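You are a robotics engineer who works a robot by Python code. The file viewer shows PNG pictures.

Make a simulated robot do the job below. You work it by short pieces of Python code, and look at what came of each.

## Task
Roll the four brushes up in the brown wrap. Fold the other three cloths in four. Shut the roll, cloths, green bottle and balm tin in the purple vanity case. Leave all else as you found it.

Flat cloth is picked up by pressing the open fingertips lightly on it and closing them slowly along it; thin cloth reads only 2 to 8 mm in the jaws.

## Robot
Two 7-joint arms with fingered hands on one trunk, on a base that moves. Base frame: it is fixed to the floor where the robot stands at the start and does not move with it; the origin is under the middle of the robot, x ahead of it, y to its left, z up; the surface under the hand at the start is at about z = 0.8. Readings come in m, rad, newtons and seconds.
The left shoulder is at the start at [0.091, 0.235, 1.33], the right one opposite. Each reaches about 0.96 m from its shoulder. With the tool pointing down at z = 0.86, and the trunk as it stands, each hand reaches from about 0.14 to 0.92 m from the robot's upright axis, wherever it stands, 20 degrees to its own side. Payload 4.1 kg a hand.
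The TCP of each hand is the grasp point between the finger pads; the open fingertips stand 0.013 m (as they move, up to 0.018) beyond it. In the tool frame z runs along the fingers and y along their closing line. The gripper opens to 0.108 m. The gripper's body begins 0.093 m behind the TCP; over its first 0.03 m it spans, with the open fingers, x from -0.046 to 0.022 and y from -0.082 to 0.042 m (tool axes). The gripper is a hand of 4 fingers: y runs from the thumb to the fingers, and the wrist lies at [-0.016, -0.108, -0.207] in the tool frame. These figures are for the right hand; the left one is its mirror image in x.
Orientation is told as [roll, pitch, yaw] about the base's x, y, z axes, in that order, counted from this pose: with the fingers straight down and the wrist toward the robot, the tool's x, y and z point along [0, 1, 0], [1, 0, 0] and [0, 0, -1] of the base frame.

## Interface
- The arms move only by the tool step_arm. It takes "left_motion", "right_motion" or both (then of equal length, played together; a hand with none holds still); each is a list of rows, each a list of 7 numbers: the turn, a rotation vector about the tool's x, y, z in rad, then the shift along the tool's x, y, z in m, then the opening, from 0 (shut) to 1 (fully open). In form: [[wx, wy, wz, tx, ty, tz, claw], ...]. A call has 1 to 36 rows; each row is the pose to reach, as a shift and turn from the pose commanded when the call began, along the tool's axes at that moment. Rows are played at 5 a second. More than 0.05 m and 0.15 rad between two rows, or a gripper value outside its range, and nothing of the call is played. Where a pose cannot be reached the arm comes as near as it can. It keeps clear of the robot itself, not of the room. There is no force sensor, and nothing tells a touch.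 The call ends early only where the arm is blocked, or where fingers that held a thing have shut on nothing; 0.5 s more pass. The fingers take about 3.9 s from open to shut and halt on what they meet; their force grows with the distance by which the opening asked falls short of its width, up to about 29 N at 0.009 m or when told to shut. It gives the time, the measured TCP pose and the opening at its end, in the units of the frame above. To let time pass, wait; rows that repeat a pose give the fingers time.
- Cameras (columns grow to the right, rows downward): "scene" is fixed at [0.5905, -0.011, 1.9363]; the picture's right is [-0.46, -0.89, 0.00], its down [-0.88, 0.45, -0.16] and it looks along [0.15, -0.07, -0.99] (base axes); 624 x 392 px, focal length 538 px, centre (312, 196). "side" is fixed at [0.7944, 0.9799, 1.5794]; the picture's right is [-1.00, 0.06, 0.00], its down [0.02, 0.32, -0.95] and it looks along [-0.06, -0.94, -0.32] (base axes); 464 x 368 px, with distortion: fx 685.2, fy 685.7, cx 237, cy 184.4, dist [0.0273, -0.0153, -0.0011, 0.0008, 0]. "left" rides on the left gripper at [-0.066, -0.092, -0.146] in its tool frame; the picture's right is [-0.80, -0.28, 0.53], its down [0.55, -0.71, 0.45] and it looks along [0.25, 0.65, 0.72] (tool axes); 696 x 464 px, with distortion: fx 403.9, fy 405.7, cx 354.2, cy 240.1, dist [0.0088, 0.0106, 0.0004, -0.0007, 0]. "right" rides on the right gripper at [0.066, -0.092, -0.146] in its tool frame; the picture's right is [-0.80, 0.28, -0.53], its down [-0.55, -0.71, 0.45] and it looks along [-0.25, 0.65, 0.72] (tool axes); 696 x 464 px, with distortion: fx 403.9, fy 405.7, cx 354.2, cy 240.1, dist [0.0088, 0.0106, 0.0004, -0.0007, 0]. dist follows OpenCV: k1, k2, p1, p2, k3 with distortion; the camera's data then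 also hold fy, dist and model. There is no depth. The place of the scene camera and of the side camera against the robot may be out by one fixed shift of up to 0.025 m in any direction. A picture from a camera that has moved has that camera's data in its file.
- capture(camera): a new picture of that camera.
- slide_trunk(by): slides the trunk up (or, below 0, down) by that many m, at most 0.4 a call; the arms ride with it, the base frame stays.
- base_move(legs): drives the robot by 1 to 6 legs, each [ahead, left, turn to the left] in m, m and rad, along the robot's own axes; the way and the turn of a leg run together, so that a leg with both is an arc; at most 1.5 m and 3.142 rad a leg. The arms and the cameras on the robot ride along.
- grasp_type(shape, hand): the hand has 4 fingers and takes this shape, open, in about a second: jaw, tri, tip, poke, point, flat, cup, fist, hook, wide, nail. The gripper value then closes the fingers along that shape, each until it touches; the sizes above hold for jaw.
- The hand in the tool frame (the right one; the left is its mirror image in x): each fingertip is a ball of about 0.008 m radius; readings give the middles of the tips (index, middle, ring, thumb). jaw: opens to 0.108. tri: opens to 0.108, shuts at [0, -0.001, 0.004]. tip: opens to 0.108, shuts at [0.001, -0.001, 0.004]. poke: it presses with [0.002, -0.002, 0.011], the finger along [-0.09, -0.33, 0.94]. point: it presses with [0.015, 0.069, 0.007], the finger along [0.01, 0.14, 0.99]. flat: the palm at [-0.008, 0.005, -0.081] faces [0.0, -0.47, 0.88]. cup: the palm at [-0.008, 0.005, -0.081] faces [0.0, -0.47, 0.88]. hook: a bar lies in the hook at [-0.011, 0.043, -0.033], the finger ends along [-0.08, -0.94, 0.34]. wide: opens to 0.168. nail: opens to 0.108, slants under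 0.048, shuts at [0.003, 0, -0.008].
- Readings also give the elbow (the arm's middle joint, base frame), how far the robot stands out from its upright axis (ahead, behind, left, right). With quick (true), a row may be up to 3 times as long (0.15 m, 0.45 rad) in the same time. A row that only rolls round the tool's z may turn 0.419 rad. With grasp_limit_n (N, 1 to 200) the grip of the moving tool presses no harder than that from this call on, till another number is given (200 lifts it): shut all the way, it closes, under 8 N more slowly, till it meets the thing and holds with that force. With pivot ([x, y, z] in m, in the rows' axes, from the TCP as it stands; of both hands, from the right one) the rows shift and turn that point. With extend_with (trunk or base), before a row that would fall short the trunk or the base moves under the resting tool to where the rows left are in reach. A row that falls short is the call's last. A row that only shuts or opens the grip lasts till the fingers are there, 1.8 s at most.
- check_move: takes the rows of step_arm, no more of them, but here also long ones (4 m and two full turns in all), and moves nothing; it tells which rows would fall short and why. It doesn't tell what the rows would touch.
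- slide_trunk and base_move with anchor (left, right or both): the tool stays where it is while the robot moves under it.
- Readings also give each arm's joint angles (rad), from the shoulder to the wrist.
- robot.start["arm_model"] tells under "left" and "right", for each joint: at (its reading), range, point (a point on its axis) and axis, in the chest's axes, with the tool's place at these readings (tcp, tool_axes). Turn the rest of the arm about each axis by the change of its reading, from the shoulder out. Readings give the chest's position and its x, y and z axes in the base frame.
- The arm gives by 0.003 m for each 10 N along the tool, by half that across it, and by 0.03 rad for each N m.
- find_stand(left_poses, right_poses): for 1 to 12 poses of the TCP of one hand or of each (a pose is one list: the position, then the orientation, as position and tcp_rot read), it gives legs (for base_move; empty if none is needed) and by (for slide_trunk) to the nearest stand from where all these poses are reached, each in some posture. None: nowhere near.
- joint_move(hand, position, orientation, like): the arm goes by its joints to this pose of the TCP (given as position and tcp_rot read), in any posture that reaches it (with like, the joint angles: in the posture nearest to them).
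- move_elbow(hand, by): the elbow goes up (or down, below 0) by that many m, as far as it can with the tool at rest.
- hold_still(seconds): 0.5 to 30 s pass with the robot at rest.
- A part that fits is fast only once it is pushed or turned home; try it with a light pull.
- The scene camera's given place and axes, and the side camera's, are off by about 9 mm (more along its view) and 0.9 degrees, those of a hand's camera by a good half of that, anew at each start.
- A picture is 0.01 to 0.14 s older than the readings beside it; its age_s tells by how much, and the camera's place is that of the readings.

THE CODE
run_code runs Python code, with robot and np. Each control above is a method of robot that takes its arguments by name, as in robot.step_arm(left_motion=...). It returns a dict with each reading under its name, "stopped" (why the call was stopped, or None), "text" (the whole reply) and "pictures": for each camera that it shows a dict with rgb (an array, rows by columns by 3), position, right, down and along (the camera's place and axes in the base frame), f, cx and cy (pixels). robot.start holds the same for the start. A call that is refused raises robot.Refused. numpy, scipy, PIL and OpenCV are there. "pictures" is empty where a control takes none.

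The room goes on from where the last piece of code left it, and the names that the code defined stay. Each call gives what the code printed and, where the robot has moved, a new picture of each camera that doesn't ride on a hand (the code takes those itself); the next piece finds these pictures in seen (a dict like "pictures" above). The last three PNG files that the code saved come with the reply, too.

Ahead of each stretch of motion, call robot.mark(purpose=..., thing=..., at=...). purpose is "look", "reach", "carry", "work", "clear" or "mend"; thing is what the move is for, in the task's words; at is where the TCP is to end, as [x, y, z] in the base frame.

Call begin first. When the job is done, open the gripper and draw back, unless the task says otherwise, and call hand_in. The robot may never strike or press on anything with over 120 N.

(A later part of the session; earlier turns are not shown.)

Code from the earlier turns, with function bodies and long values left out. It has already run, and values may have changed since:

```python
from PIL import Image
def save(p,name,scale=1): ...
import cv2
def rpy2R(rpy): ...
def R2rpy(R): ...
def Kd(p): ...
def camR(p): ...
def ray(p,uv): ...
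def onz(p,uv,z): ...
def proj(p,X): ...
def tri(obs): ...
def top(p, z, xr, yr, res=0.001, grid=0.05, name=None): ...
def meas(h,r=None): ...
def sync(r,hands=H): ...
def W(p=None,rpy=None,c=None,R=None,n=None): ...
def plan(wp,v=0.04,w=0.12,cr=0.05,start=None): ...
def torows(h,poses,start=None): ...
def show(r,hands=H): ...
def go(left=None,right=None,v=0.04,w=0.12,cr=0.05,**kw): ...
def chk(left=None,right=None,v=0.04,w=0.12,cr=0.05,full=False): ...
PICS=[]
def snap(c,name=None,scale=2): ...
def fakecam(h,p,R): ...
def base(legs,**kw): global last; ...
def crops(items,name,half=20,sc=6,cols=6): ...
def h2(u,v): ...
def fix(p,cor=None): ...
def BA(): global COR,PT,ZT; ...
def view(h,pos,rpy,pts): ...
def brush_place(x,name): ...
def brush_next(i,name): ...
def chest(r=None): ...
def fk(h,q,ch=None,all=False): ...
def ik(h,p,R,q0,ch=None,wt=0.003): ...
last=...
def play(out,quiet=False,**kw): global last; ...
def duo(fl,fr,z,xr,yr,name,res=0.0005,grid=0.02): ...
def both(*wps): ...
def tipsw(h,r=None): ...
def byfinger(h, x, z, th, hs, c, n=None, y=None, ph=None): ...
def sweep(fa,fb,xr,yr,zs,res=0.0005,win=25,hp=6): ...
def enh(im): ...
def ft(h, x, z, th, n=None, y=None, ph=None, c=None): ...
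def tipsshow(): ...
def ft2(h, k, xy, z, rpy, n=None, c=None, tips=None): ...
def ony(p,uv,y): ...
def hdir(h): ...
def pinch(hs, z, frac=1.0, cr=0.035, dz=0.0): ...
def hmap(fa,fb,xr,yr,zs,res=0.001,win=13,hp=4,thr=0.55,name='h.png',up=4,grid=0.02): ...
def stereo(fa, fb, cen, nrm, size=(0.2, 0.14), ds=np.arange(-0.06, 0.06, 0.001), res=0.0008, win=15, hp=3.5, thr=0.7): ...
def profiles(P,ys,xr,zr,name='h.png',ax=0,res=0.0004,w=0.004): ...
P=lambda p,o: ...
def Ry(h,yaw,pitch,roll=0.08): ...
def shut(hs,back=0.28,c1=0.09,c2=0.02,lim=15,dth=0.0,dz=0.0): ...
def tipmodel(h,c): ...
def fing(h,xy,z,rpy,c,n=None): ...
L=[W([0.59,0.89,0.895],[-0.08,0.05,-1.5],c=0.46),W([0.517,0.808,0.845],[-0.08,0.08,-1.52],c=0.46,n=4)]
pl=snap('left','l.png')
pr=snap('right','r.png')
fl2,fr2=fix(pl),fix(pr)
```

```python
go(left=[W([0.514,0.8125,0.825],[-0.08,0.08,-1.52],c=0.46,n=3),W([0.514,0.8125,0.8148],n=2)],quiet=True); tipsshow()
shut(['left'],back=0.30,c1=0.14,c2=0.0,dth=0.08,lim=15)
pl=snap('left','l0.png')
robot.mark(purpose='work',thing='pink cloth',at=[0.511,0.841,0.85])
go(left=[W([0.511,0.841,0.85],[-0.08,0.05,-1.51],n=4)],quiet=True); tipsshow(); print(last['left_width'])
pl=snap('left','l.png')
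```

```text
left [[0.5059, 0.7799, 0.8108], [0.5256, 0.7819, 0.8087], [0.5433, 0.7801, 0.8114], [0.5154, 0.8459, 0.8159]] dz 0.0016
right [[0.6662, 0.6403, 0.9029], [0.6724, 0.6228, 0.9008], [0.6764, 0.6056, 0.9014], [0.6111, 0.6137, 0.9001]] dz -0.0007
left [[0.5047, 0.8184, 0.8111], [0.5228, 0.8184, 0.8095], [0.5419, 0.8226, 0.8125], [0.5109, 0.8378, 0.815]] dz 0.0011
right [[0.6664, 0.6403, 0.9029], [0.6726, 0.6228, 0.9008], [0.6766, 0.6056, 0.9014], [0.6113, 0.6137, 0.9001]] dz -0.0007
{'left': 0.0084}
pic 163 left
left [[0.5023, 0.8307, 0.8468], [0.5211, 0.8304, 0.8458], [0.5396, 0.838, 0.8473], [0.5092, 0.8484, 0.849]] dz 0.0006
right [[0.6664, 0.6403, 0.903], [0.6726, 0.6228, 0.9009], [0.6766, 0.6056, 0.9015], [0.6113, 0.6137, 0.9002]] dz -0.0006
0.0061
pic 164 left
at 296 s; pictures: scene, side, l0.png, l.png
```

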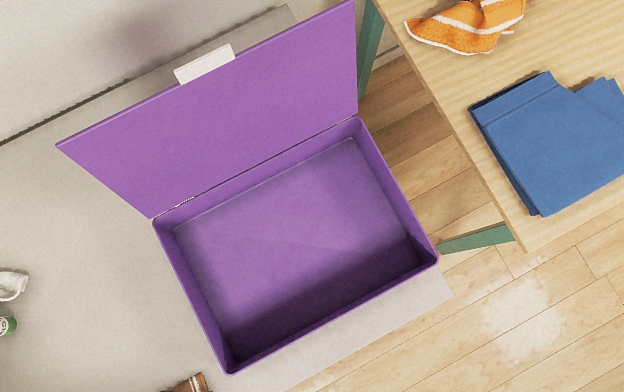

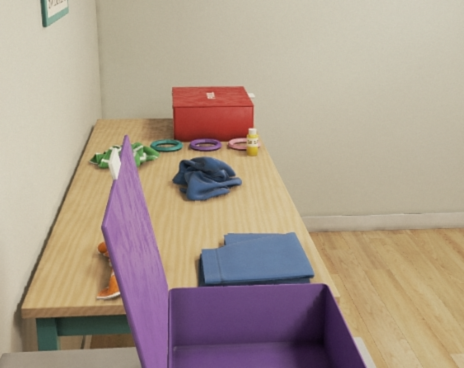

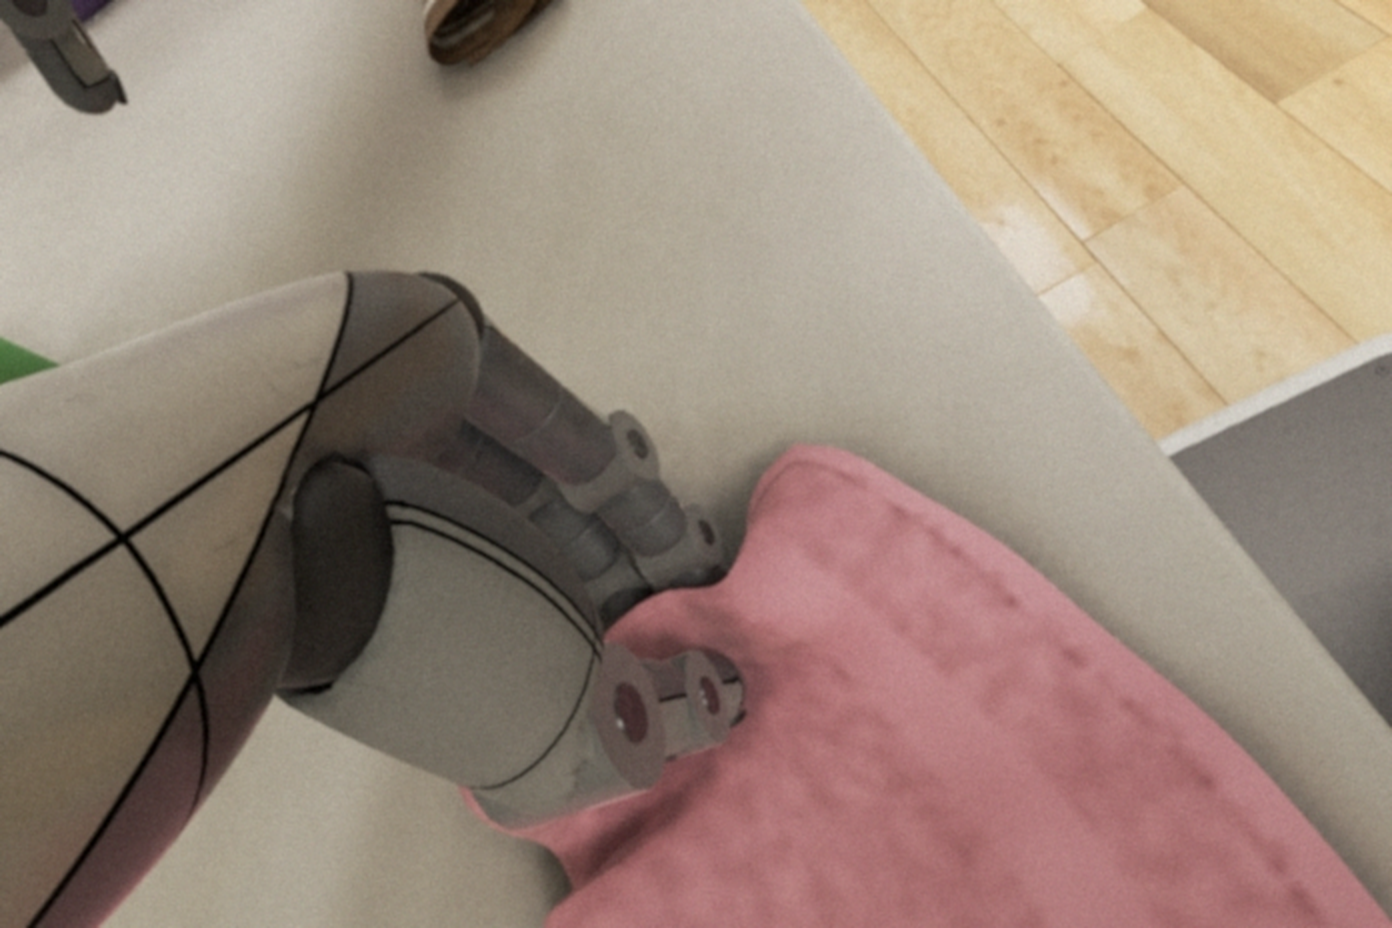

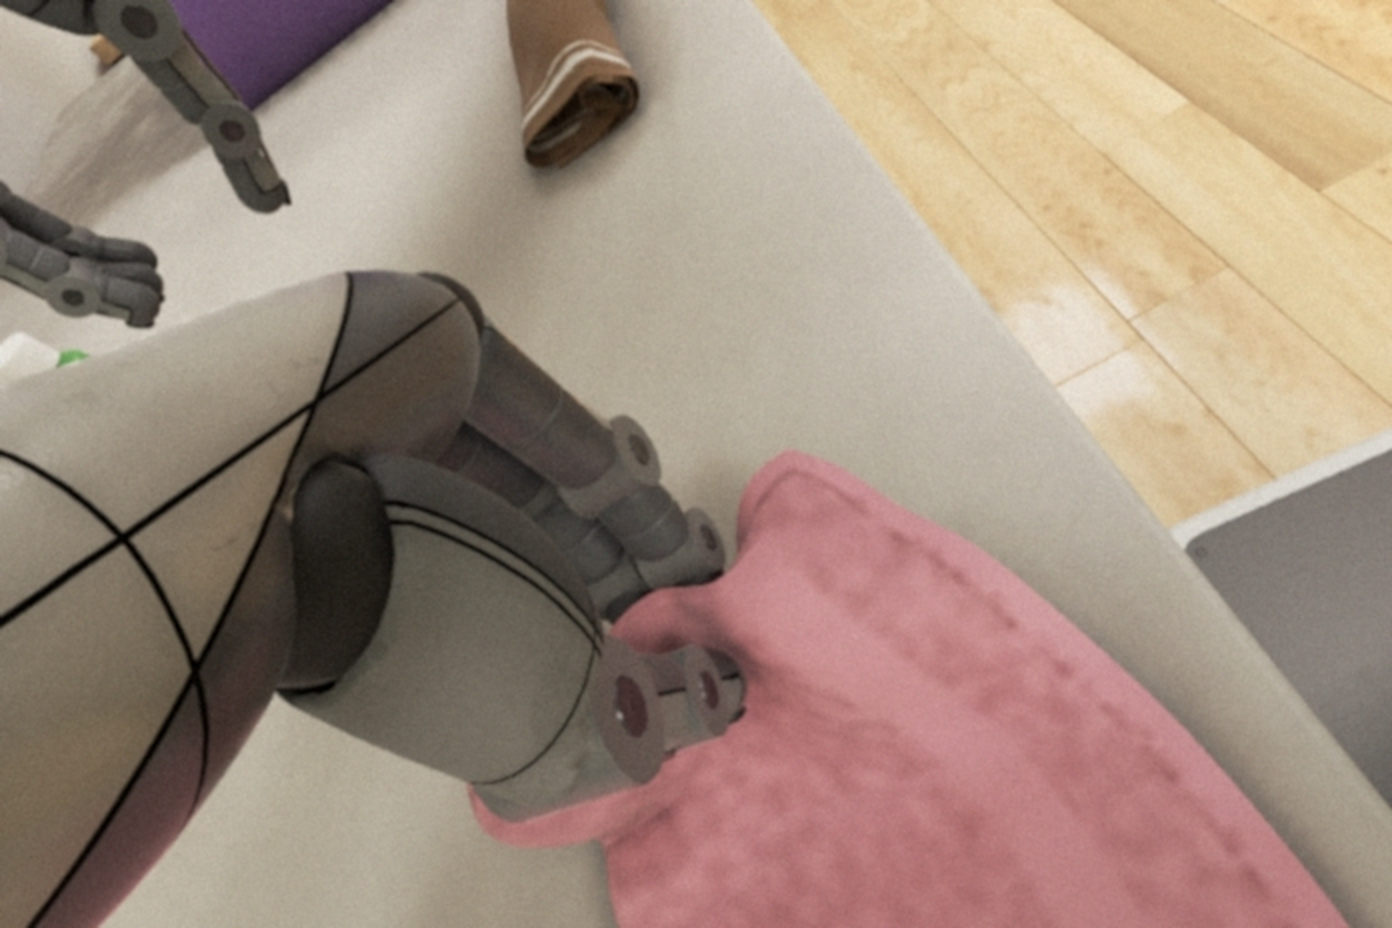

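```python
robot.mark(purpose='work',thing='pink cloth',at=[0.485,0.975,0.872])
L=[W([0.506,0.868,0.874],[-0.08,-0.04,-1.50],n=2),W([0.496,0.918,0.890],[-0.08,-0.2,-1.47],n=3),W([0.485,0.975,0.872],[-0.08,-0.40,-1.43],n=4)]
r=chk(left=L+[W([0.48,0.998,0.835],[-0.05,-0.72,-1.42]),W([0.475,1.06,0.835],[-0.05,-0.33,-1.42])])
go(left=L,quiet=True); tipsshow(); print(last['left_width'])
pl=snap('left','l.png')
fl2=fix(pl)
top(fl2,0.809,(0.38,0.62),(0.86,1.10),res=0.0004,grid=0.02,name='e.png');
```

```text
17 rows: every row is in reach
left fingertips at the last pose, as now bent (base frame): [[0.468, 1.048, 0.835], [0.486, 1.05, 0.834], [0.504, 1.059, 0.834], [0.473, 1.066, 0.831]]
left [[0.4779, 0.9628, 0.8734], [0.4967, 0.9654, 0.8731], [0.5144, 0.9745, 0.8717], [0.4822, 0.98, 0.8689]] dz 0.0007
right [[0.6666, 0.6409, 0.9031], [0.6728, 0.6235, 0.9011], [0.6768, 0.6062, 0.9017], [0.6115, 0.6144, 0.9003]] dz -0.0005
0.0049
pic 165 left
at 298 s; pictures: scene, side, l.png, e.png
```

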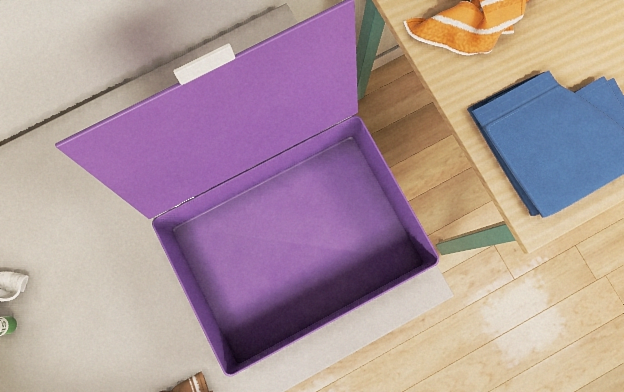

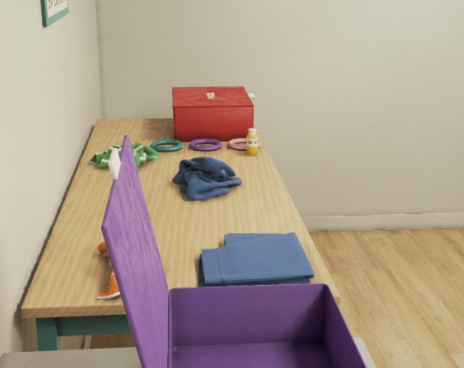

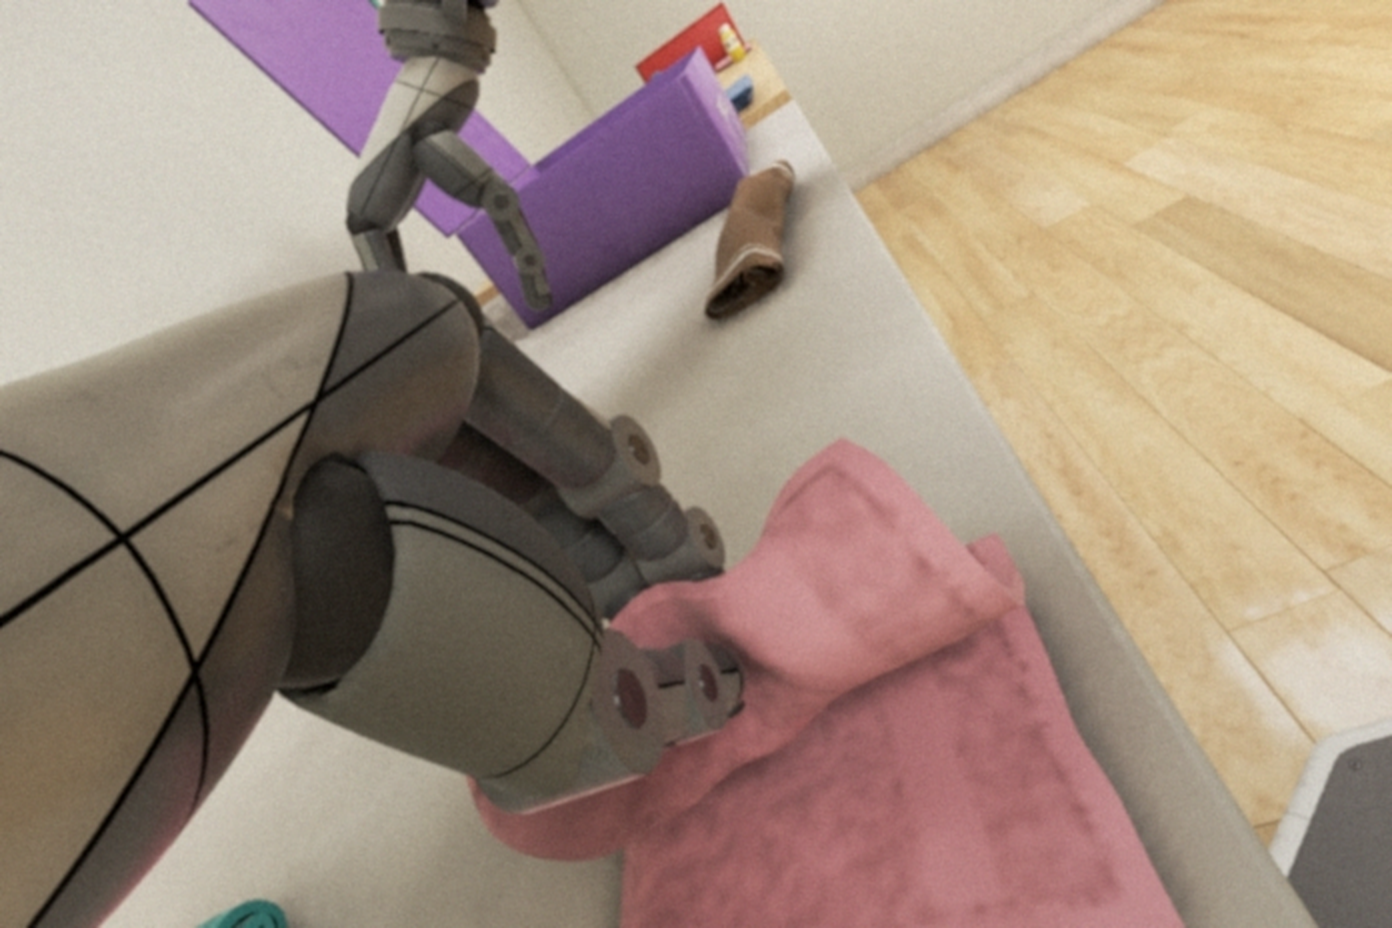

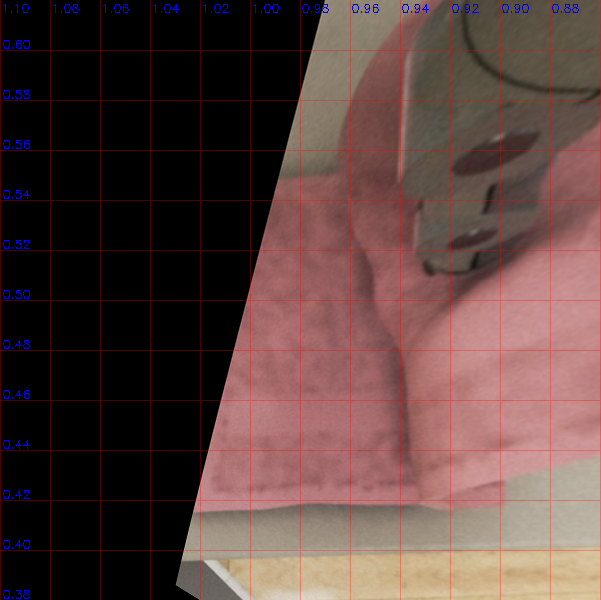

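```python
robot.mark(purpose='work',thing='pink cloth',at=[0.481,0.997,0.834])
go(left=[W([0.482,0.991,0.853],[-0.06,-0.58,-1.43],n=3),W([0.481,0.997,0.834],[-0.05,-0.72,-1.42],n=3)],quiet=True); tipsshow()
pl=snap('left','l0.png')
robot.mark(purpose='clear',thing='pink cloth',at=[0.50,1.05,0.90])
L=[fing('left',(0.491,0.988),0.837,[-0.05,-0.62,-1.42],0.13,n=3),fing('left',(0.490,0.998),0.836,[-0.06,-0.38,-1.42],0.28,n=3),fing('left',(0.484,1.043),0.837,[-0.06,-0.33,-1.42],0.30,n=4),W([0.52,1.045,0.905],[-0.08,0.0,-1.35],c=0.34,n=4)]
go(left=L,quiet=True); tipsshow()
pl=snap('left','l.png')
fl2=fix(pl)
top(fl2,0.816,(0.38,0.62),(0.86,1.10),res=0.0004,grid=0.02,name='e.png');
```

```text
left [[0.4737, 0.9847, 0.8382], [0.4917, 0.9883, 0.8375], [0.5086, 0.9964, 0.835], [0.4782, 1.0007, 0.8294]] dz -0.0001
right [[0.6665, 0.6412, 0.9032], [0.6727, 0.6238, 0.9012], [0.6767, 0.6065, 0.9018], [0.6114, 0.6147, 0.9004]] dz -0.0004
pic 166 left
left [[0.5167, 1.0181, 0.9022], [0.5354, 1.0222, 0.9005], [0.5527, 1.0256, 0.9037], [0.5163, 1.07, 0.903]] dz 0.0008
right [[0.6664, 0.6412, 0.9033], [0.6726, 0.6237, 0.9013], [0.6766, 0.6065, 0.9019], [0.6113, 0.6146, 0.9005]] dz -0.0003
pic 167 left
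at 304 s; pictures: scene, side, l0.png, l.png, e.png
```

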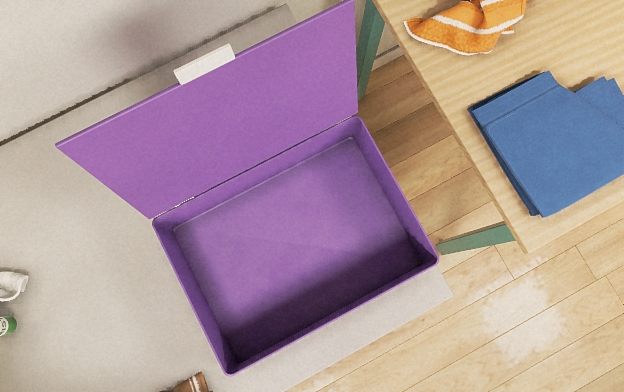

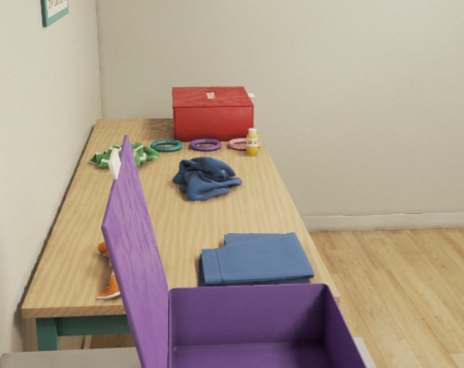

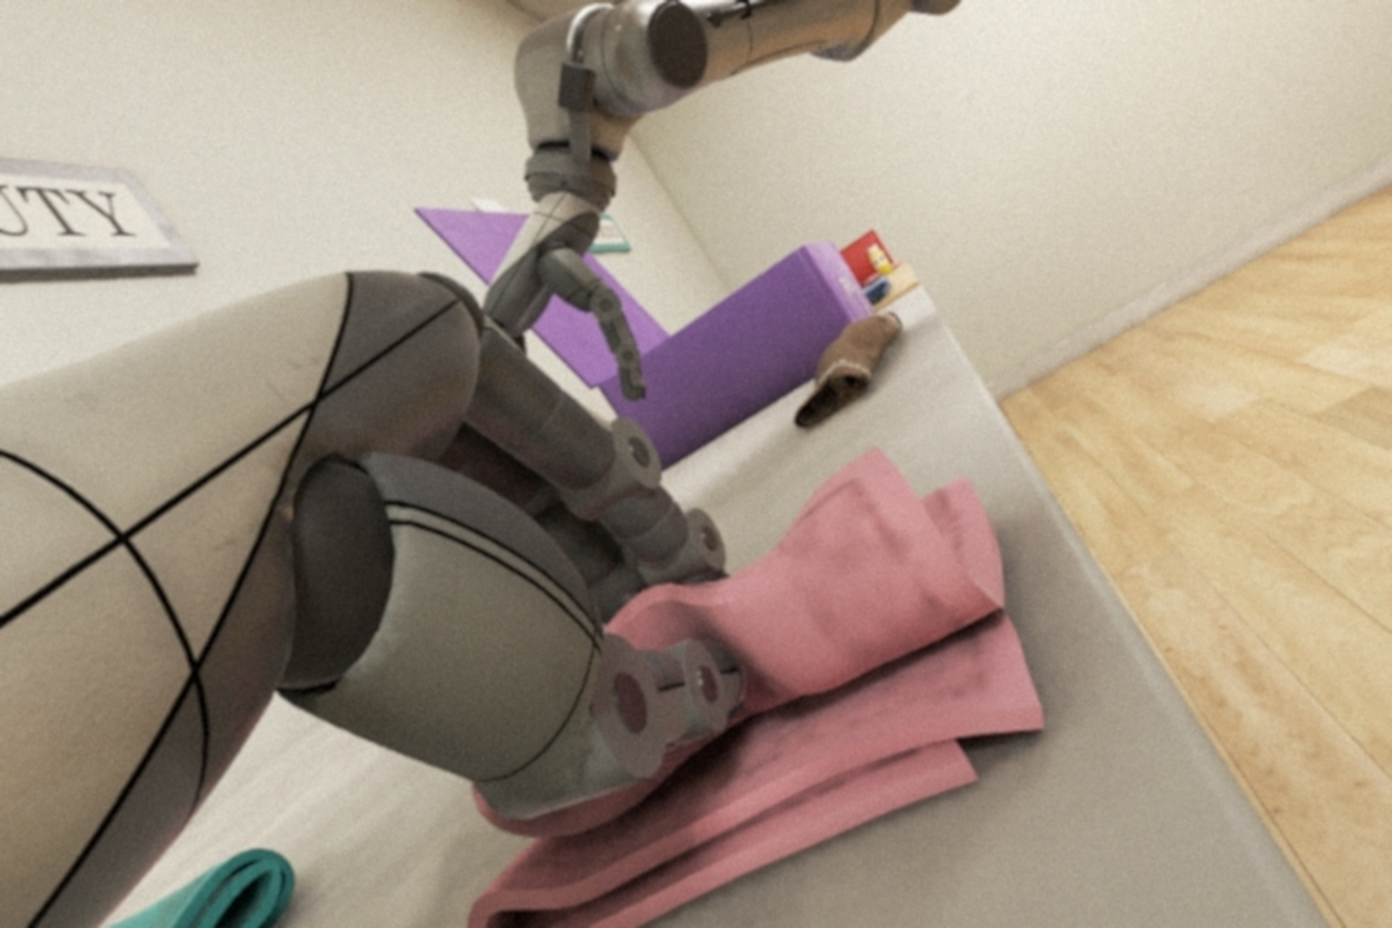

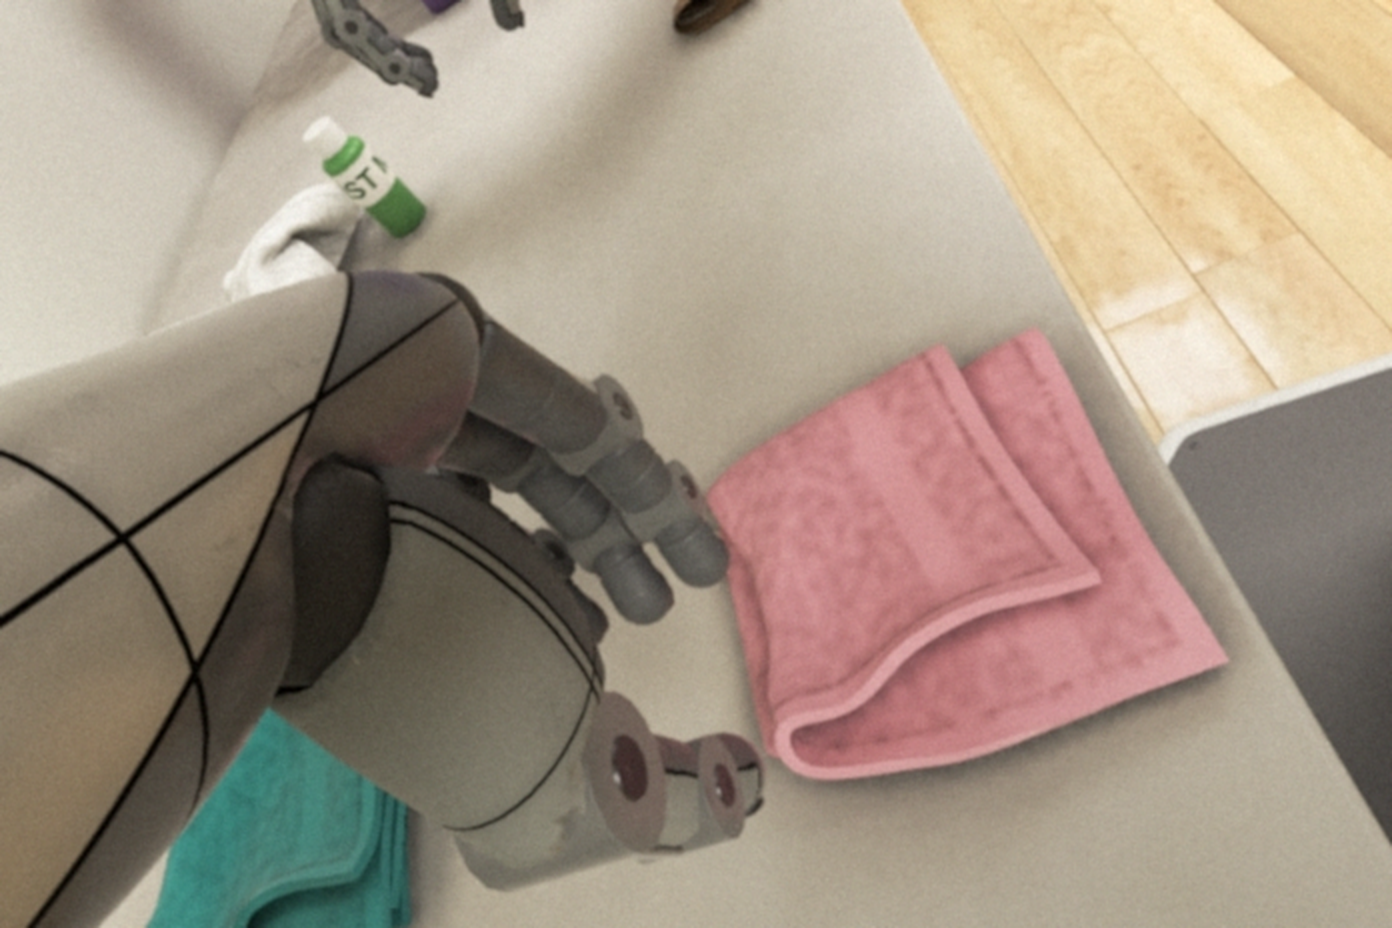

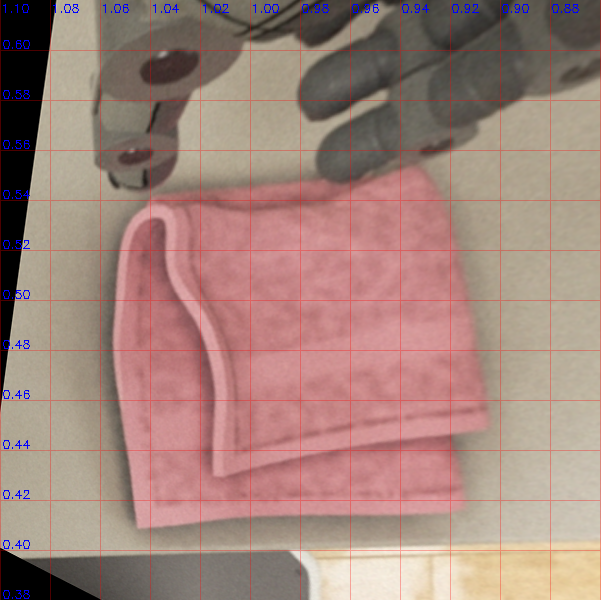

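```python
def around(i,c,r=0.13,sz=460):
    p=fix(PICS[i]); uv=proj(p,np.array([c]))[0]; d=np.linalg.norm(np.array(p['position'])-c); h=int(404*r/d)
    im=np.asarray(p['rgb']).astype(np.uint8); im=cv2.copyMakeBorder(im,400,400,400,400,cv2.BORDER_CONSTANT)
    u,v=int(uv[0])+400,int(uv[1])+400
    a=cv2.resize(im[v-h:v+h,u-h:u+h],(sz,sz),interpolation=cv2.INTER_CUBIC).astype(float)
    a=np.clip((a-90)*1.6,0,255).astype(np.uint8)
    cv2.putText(a,'%d %s %s'%(i,p['cam'],np.round(p['position'],2)),(4,16),0,0.5,(255,0,0),1)
    return a
c=np.array([0.885,0.60,0.815])
sel=[83,82,107,8,144,153,160,148,103]
ims=[around(i,c) for i in sel]
Image.fromarray(np.vstack([np.hstack(ims[i:i+3]) for i in (0,3,6)])).save('w.png')
```

```text
at 304 s; pictures: w.png
```

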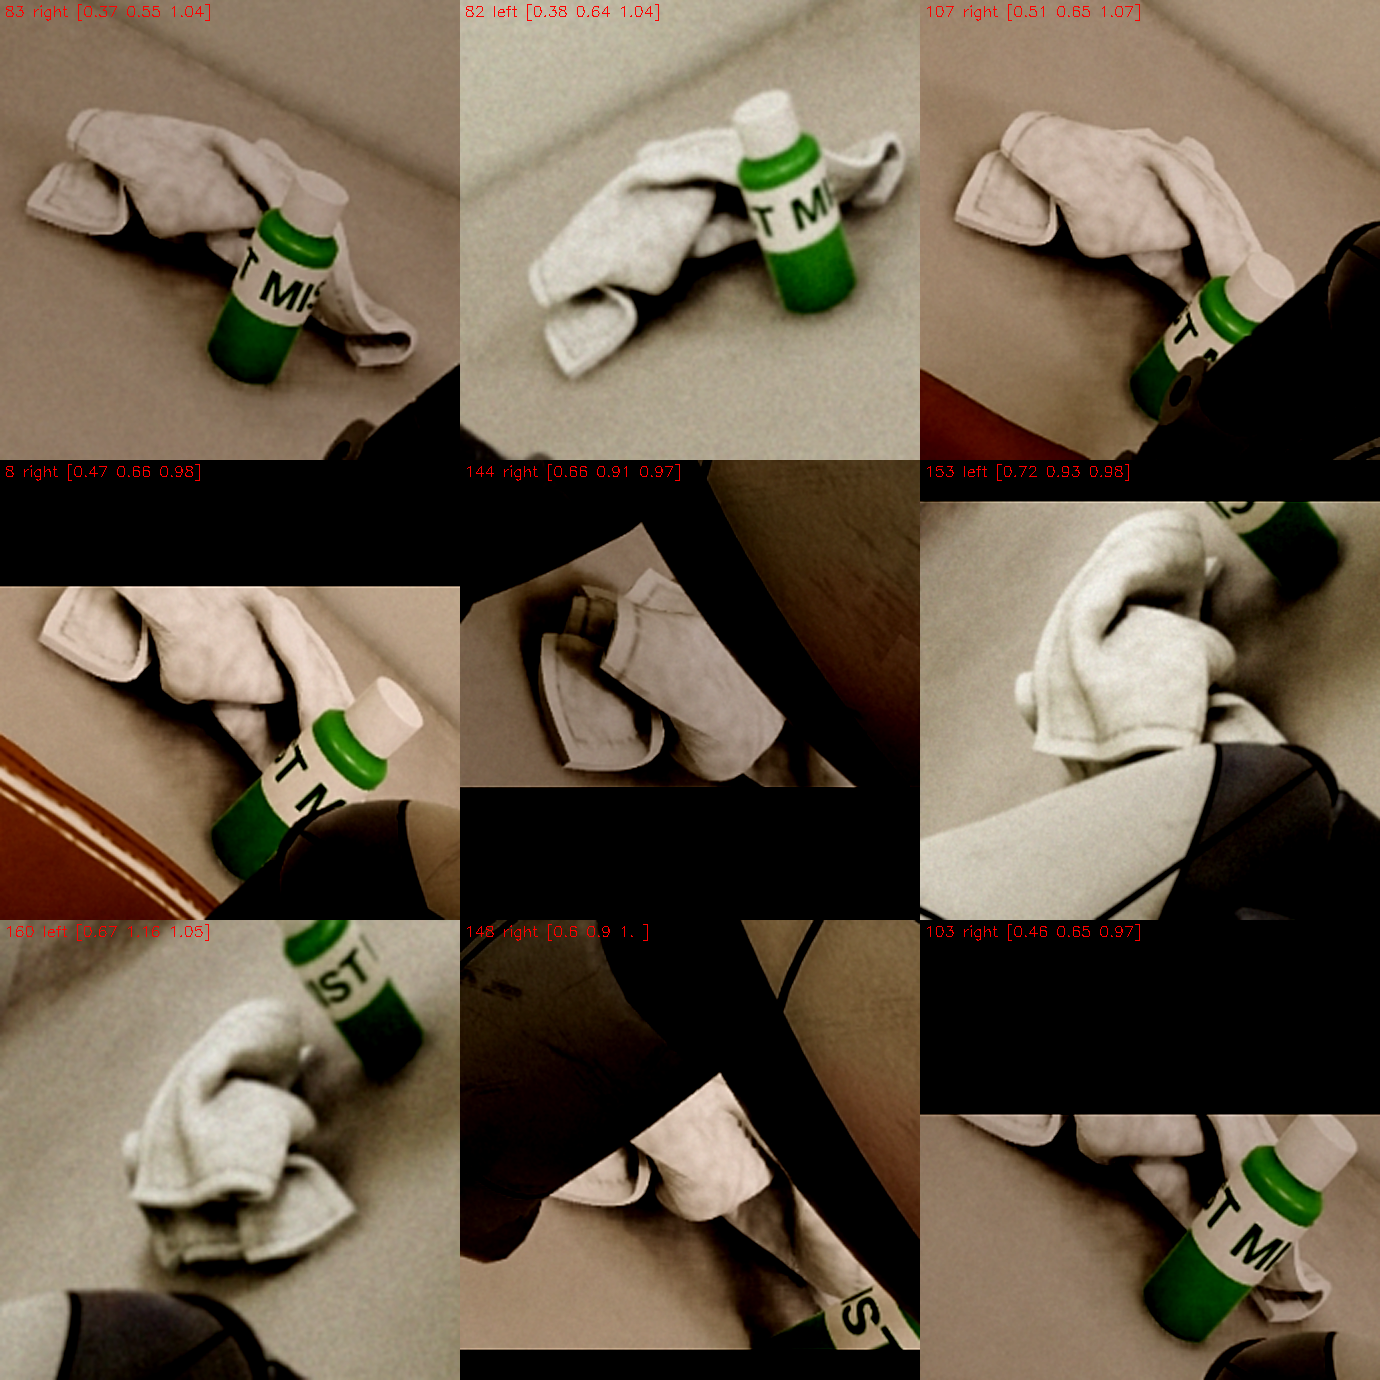

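```python
def unc(i,uv,c=np.array([0.885,0.60,0.815]),r=0.13,sz=460):
    p=fix(PICS[i]); q=proj(p,np.array([c]))[0]; d=np.linalg.norm(np.array(p['position'])-c); h=int(404*r/d)
    u=(uv[0]%460+0.5)*2*h/sz-0.5+int(q[0])-h; v=(uv[1]%460+0.5)*2*h/sz-0.5+int(q[1])-h
    return (p,(u,v))
print('A',tri([unc(83,(26,208)),unc(107,(955,215)),unc(144,(567,765)),unc(160,(355,1212)),unc(8,(40,638))]))
print('B',tri([unc(144,(650,570)),unc(153,(1035,750)),unc(160,(133,1200))]))
print('topfold',tri([unc(144,(601,665)),unc(153,(1197,742)),unc(160,(268,1195)),unc(107,(1003,150))]))
print('lowfold',tri([unc(144,(543,635)),unc(160,(248,1258))]))
print('low far',tri([unc(144,(578,592)),unc(160,(168,1262))]))
print('C',tri([unc(83,(358,366)),unc(103,(1268,1320))]), tri([unc(83,(415,340)),unc(103,(1328,1292)),unc(82,(903,150))]))
print('bump',tri([unc(107,(1195,148)),unc(153,(1023,690)),unc(160,(130,1140))]))
fs=fix(seen['scene']|{'cam':'scene'}) if isinstance(seen['scene'],dict) else None
Image.fromarray(np.asarray(PICS[2]['rgb'])[230:392,0:120]).resize((840,1134),Image.BICUBIC).save('s.png')
```

```text
A (array([0.825 , 0.6887, 0.8026]), [0.0017484902514251447, 0.0007858209049264198, 0.0014245581231400624, 0.0016300227416265291, 0.0012432806007036433])
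B (array([0.9339, 0.6208, 0.8334]), [0.0013738240484099434, 0.0014785890012937557, 0.0027067969410264855])
topfold (array([0.8517, 0.6836, 0.8291]), [0.0007455419704901065, 0.0037004367224755252, 0.0030050741276132636, 0.0007049856995777947])
lowfold (array([0.8822, 0.684 , 0.8067]), [0.00011354823871852791, 0.00011354823871848239])
low far (array([0.9374, 0.6362, 0.8017]), [0.0005675532359108263, 0.0005675532359107661])
C (array([0.8426, 0.5113, 0.8011]), [0.0001279201617911122, 0.0001279201617911822]) (array([0.8573, 0.4915, 0.82  ]), [0.0013746682745756093, 0.002912613421783654, 0.0037664980344157897])
bump (array([0.9219, 0.6016, 0.8479]), [0.00032824205851664343, 0.0006788117999162312, 0.0010049439336621557])
at 304 s; pictures: s.png
```

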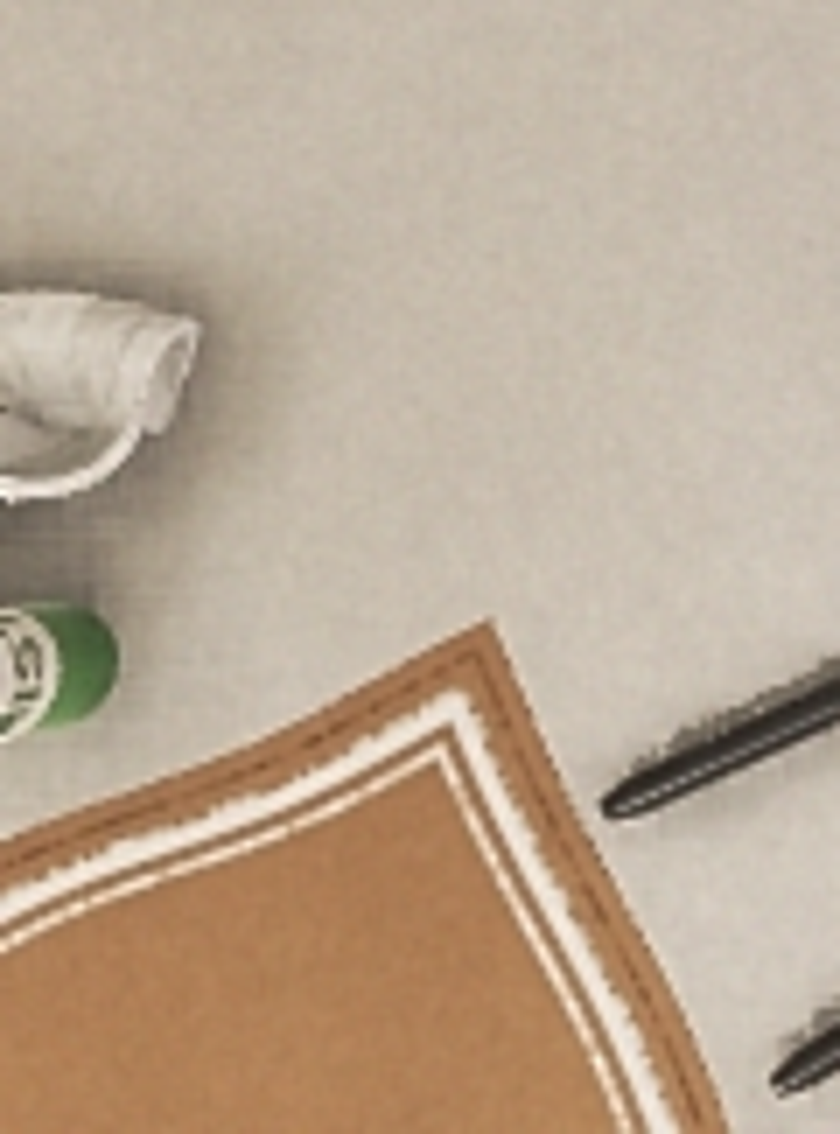

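```python
robot.mark(purpose='reach',thing='white cloth',at=[0.82,0.70,0.935])
r=base([[0.0,-0.15,0.0]])
L=[W([0.67,0.80,0.93],[-0.08,0.03,-0.65],n=6),W([0.81,0.705,0.935],[-0.08,0.1,0.0],c=0.36,n=6)]
Rr=[W([0.71,0.475,0.935],[0.08,0.03,0.12],n=6),W([0.81,0.49,0.935],[0.08,0.1,0.0],c=0.36,n=6)]
r=chk(left=L,right=Rr)
go(left=L,right=Rr,quiet=True); tipsshow()
pl=snap('left','l.png'); pr=snap('right','r.png')
fl2,fr2=fix(pl),fix(pr)
Image.fromarray(np.vstack([np.hstack([top(f,z,(0.78,0.99),(0.46,0.74),res=0.0004,grid=0.02) for f in (fl2,fr2)]) for z in (0.805,0.835)])).save('e.png')
```

```text
left p [0.5202 0.895  0.9054] rpy [-0.079, 0.002, -1.349] w 0.0369 | err [0. 0. 0.] 0.000 elbow [0.419, 1.306, 1.243] q [0.763, 1.276, -1.567, 2.471, 0.719, -0.571, 0.229]
right p [0.6416 0.4751 0.9043] rpy [0.103, -0.049, 0.253] w 0.0448 | err [0. 0. 0.] 0.000 elbow [0.283, 0.182, 1.09] q [0.044, 0.991, -0.66, 2.33, 0.316, -1.035, 0.874]
t 306.1 stopped None base [0.1713, 0.7301, 0.006] chest [0.1741, 0.7283, 1.3142]
13 rows: every row is in reach
left fingertips at the last pose, as now bent (base frame): [[0.835, 0.697, 0.93], [0.835, 0.716, 0.928], [0.835, 0.734, 0.931], [0.783, 0.708, 0.935]]
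right fingertips at the last pose, as now bent (base frame): [[0.839, 0.5, 0.929], [0.839, 0.481, 0.928], [0.839, 0.464, 0.929], [0.779, 0.488, 0.935]]
left [[0.8356, 0.6957, 0.9281], [0.8359, 0.7144, 0.927], [0.8357, 0.7328, 0.9296], [0.7816, 0.7071, 0.934]] dz 0.0
right [[0.8369, 0.4998, 0.9297], [0.837, 0.4805, 0.9271], [0.838, 0.4635, 0.9292], [0.7827, 0.4888, 0.9349]] dz 0.0002
pic 168 left
pic 169 right
at 309 s; pictures: scene, side, l.png, r.png, e.png
```

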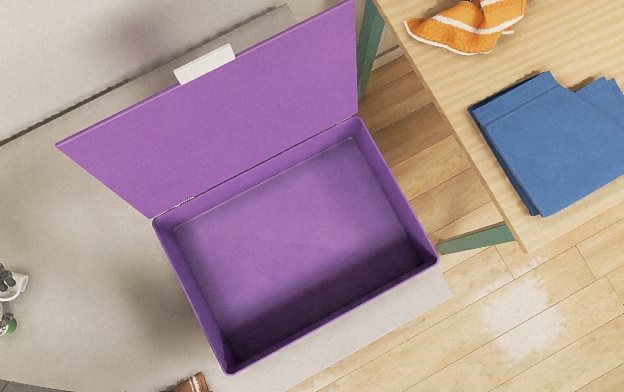

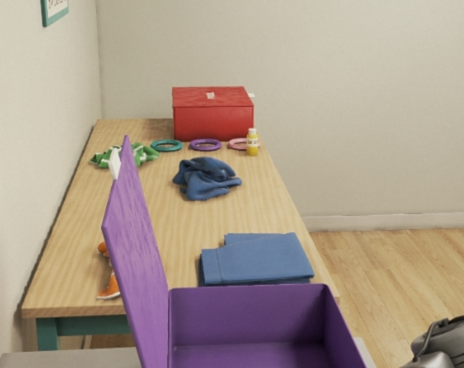

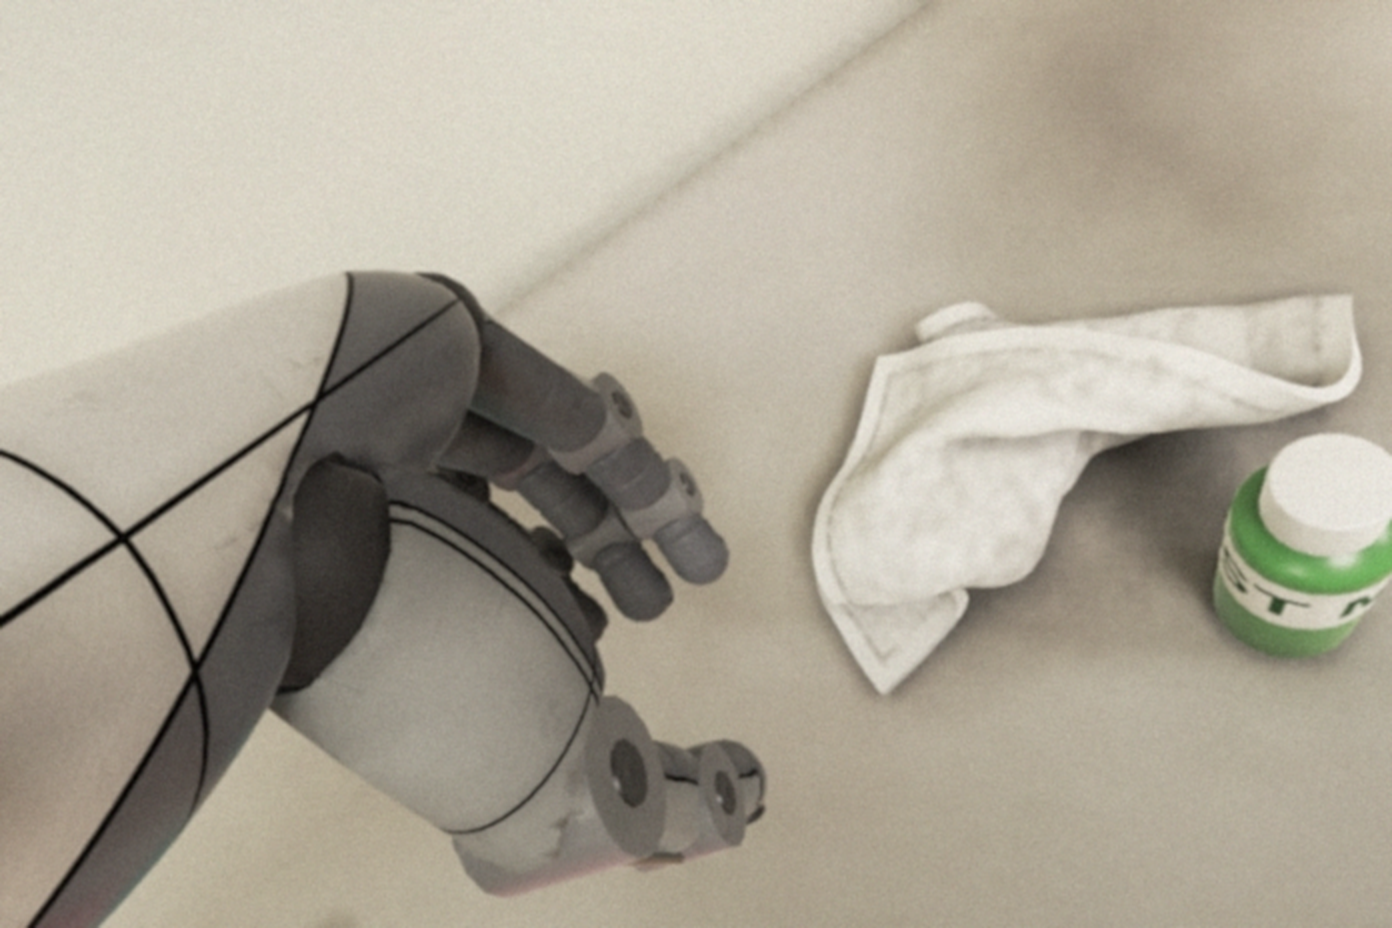

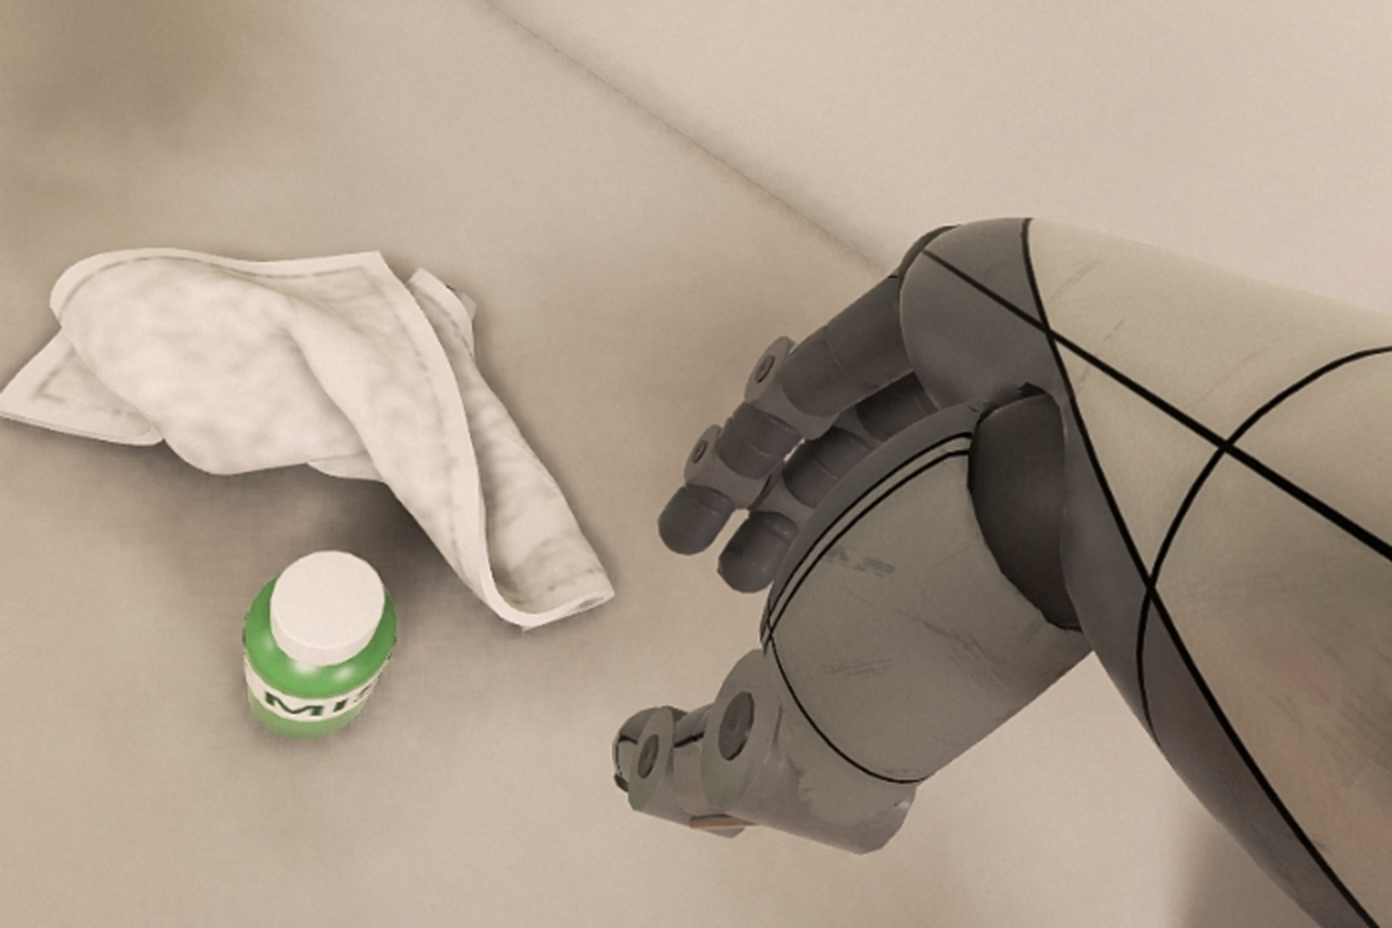

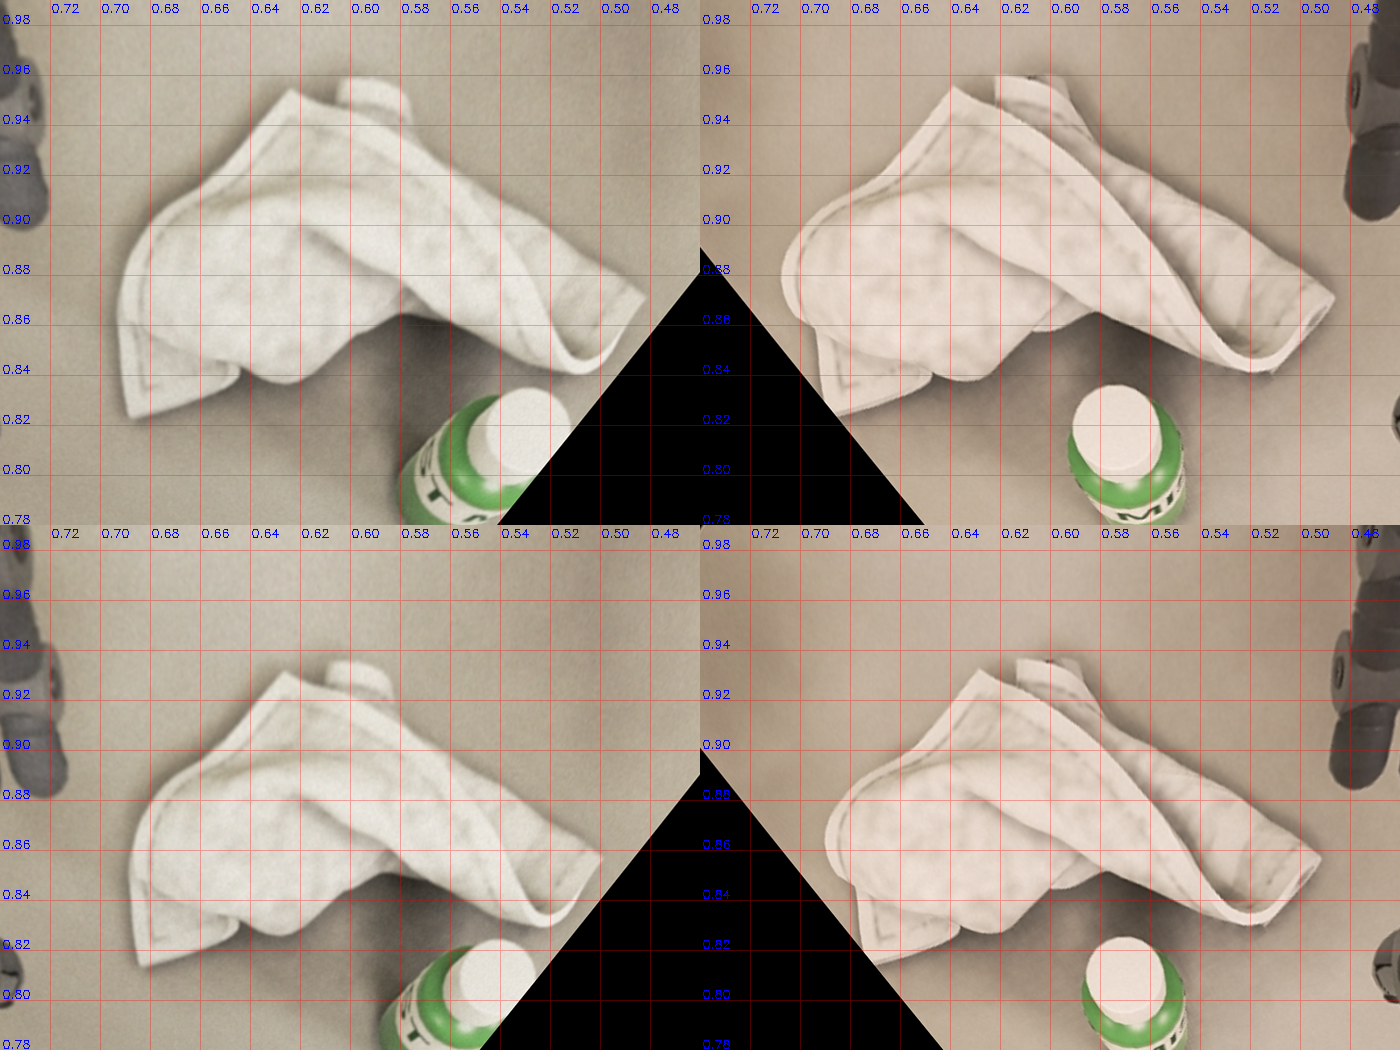

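```python
print('B',tri([(fl2,h2(878,356)),(fr2,h2(379,252))]))
print('bump l',tri([(fl2,h2(916,325)),(fr2,h2(420,268))]))
print('A',tri([(fl2,h2(884,693)),(fr2,h2(0,412))]))
print('loop',tri([(fl2,h2(1352,296)),(fr2,h2(614,592))]))
print('cap',tri([(fl2,h2(1335,480)),(fr2,h2(328,598))]))
Z=hmap(fl2,fr2,(0.81,0.97),(0.48,0.71),np.arange(0.798,0.875,0.001),res=0.0005,win=19,hp=6,thr=0.7,up=3)
Image.fromarray(np.vstack([np.hstack([np.clip((top(f,z,(0.87,0.96),(0.56,0.70),res=0.0002,grid=0.01).astype(float)-130)*2.2,0,255).astype(np.uint8) for f in (fl2,fr2)]) for z in (0.838,0.85)])).save('e.png')
```

```text
B (array([0.9293, 0.6267, 0.8386]), [0.0003034277357621363, 0.00030342773576229386])
bump l (array([0.926 , 0.6097, 0.8473]), [0.00044241525576596926, 0.00044241525576594264])
A (array([0.825 , 0.688 , 0.8014]), [0.0006510213334978254, 0.0006510213334977342])
loop (array([0.8654, 0.4888, 0.8174]), [0.0006644609911706725, 0.0006644609911707203])
cap (array([0.7928, 0.5638, 0.8916]), [0.0003608784261951255, 0.00036087842619509253])
at 309 s; pictures: h.png, e.png
```

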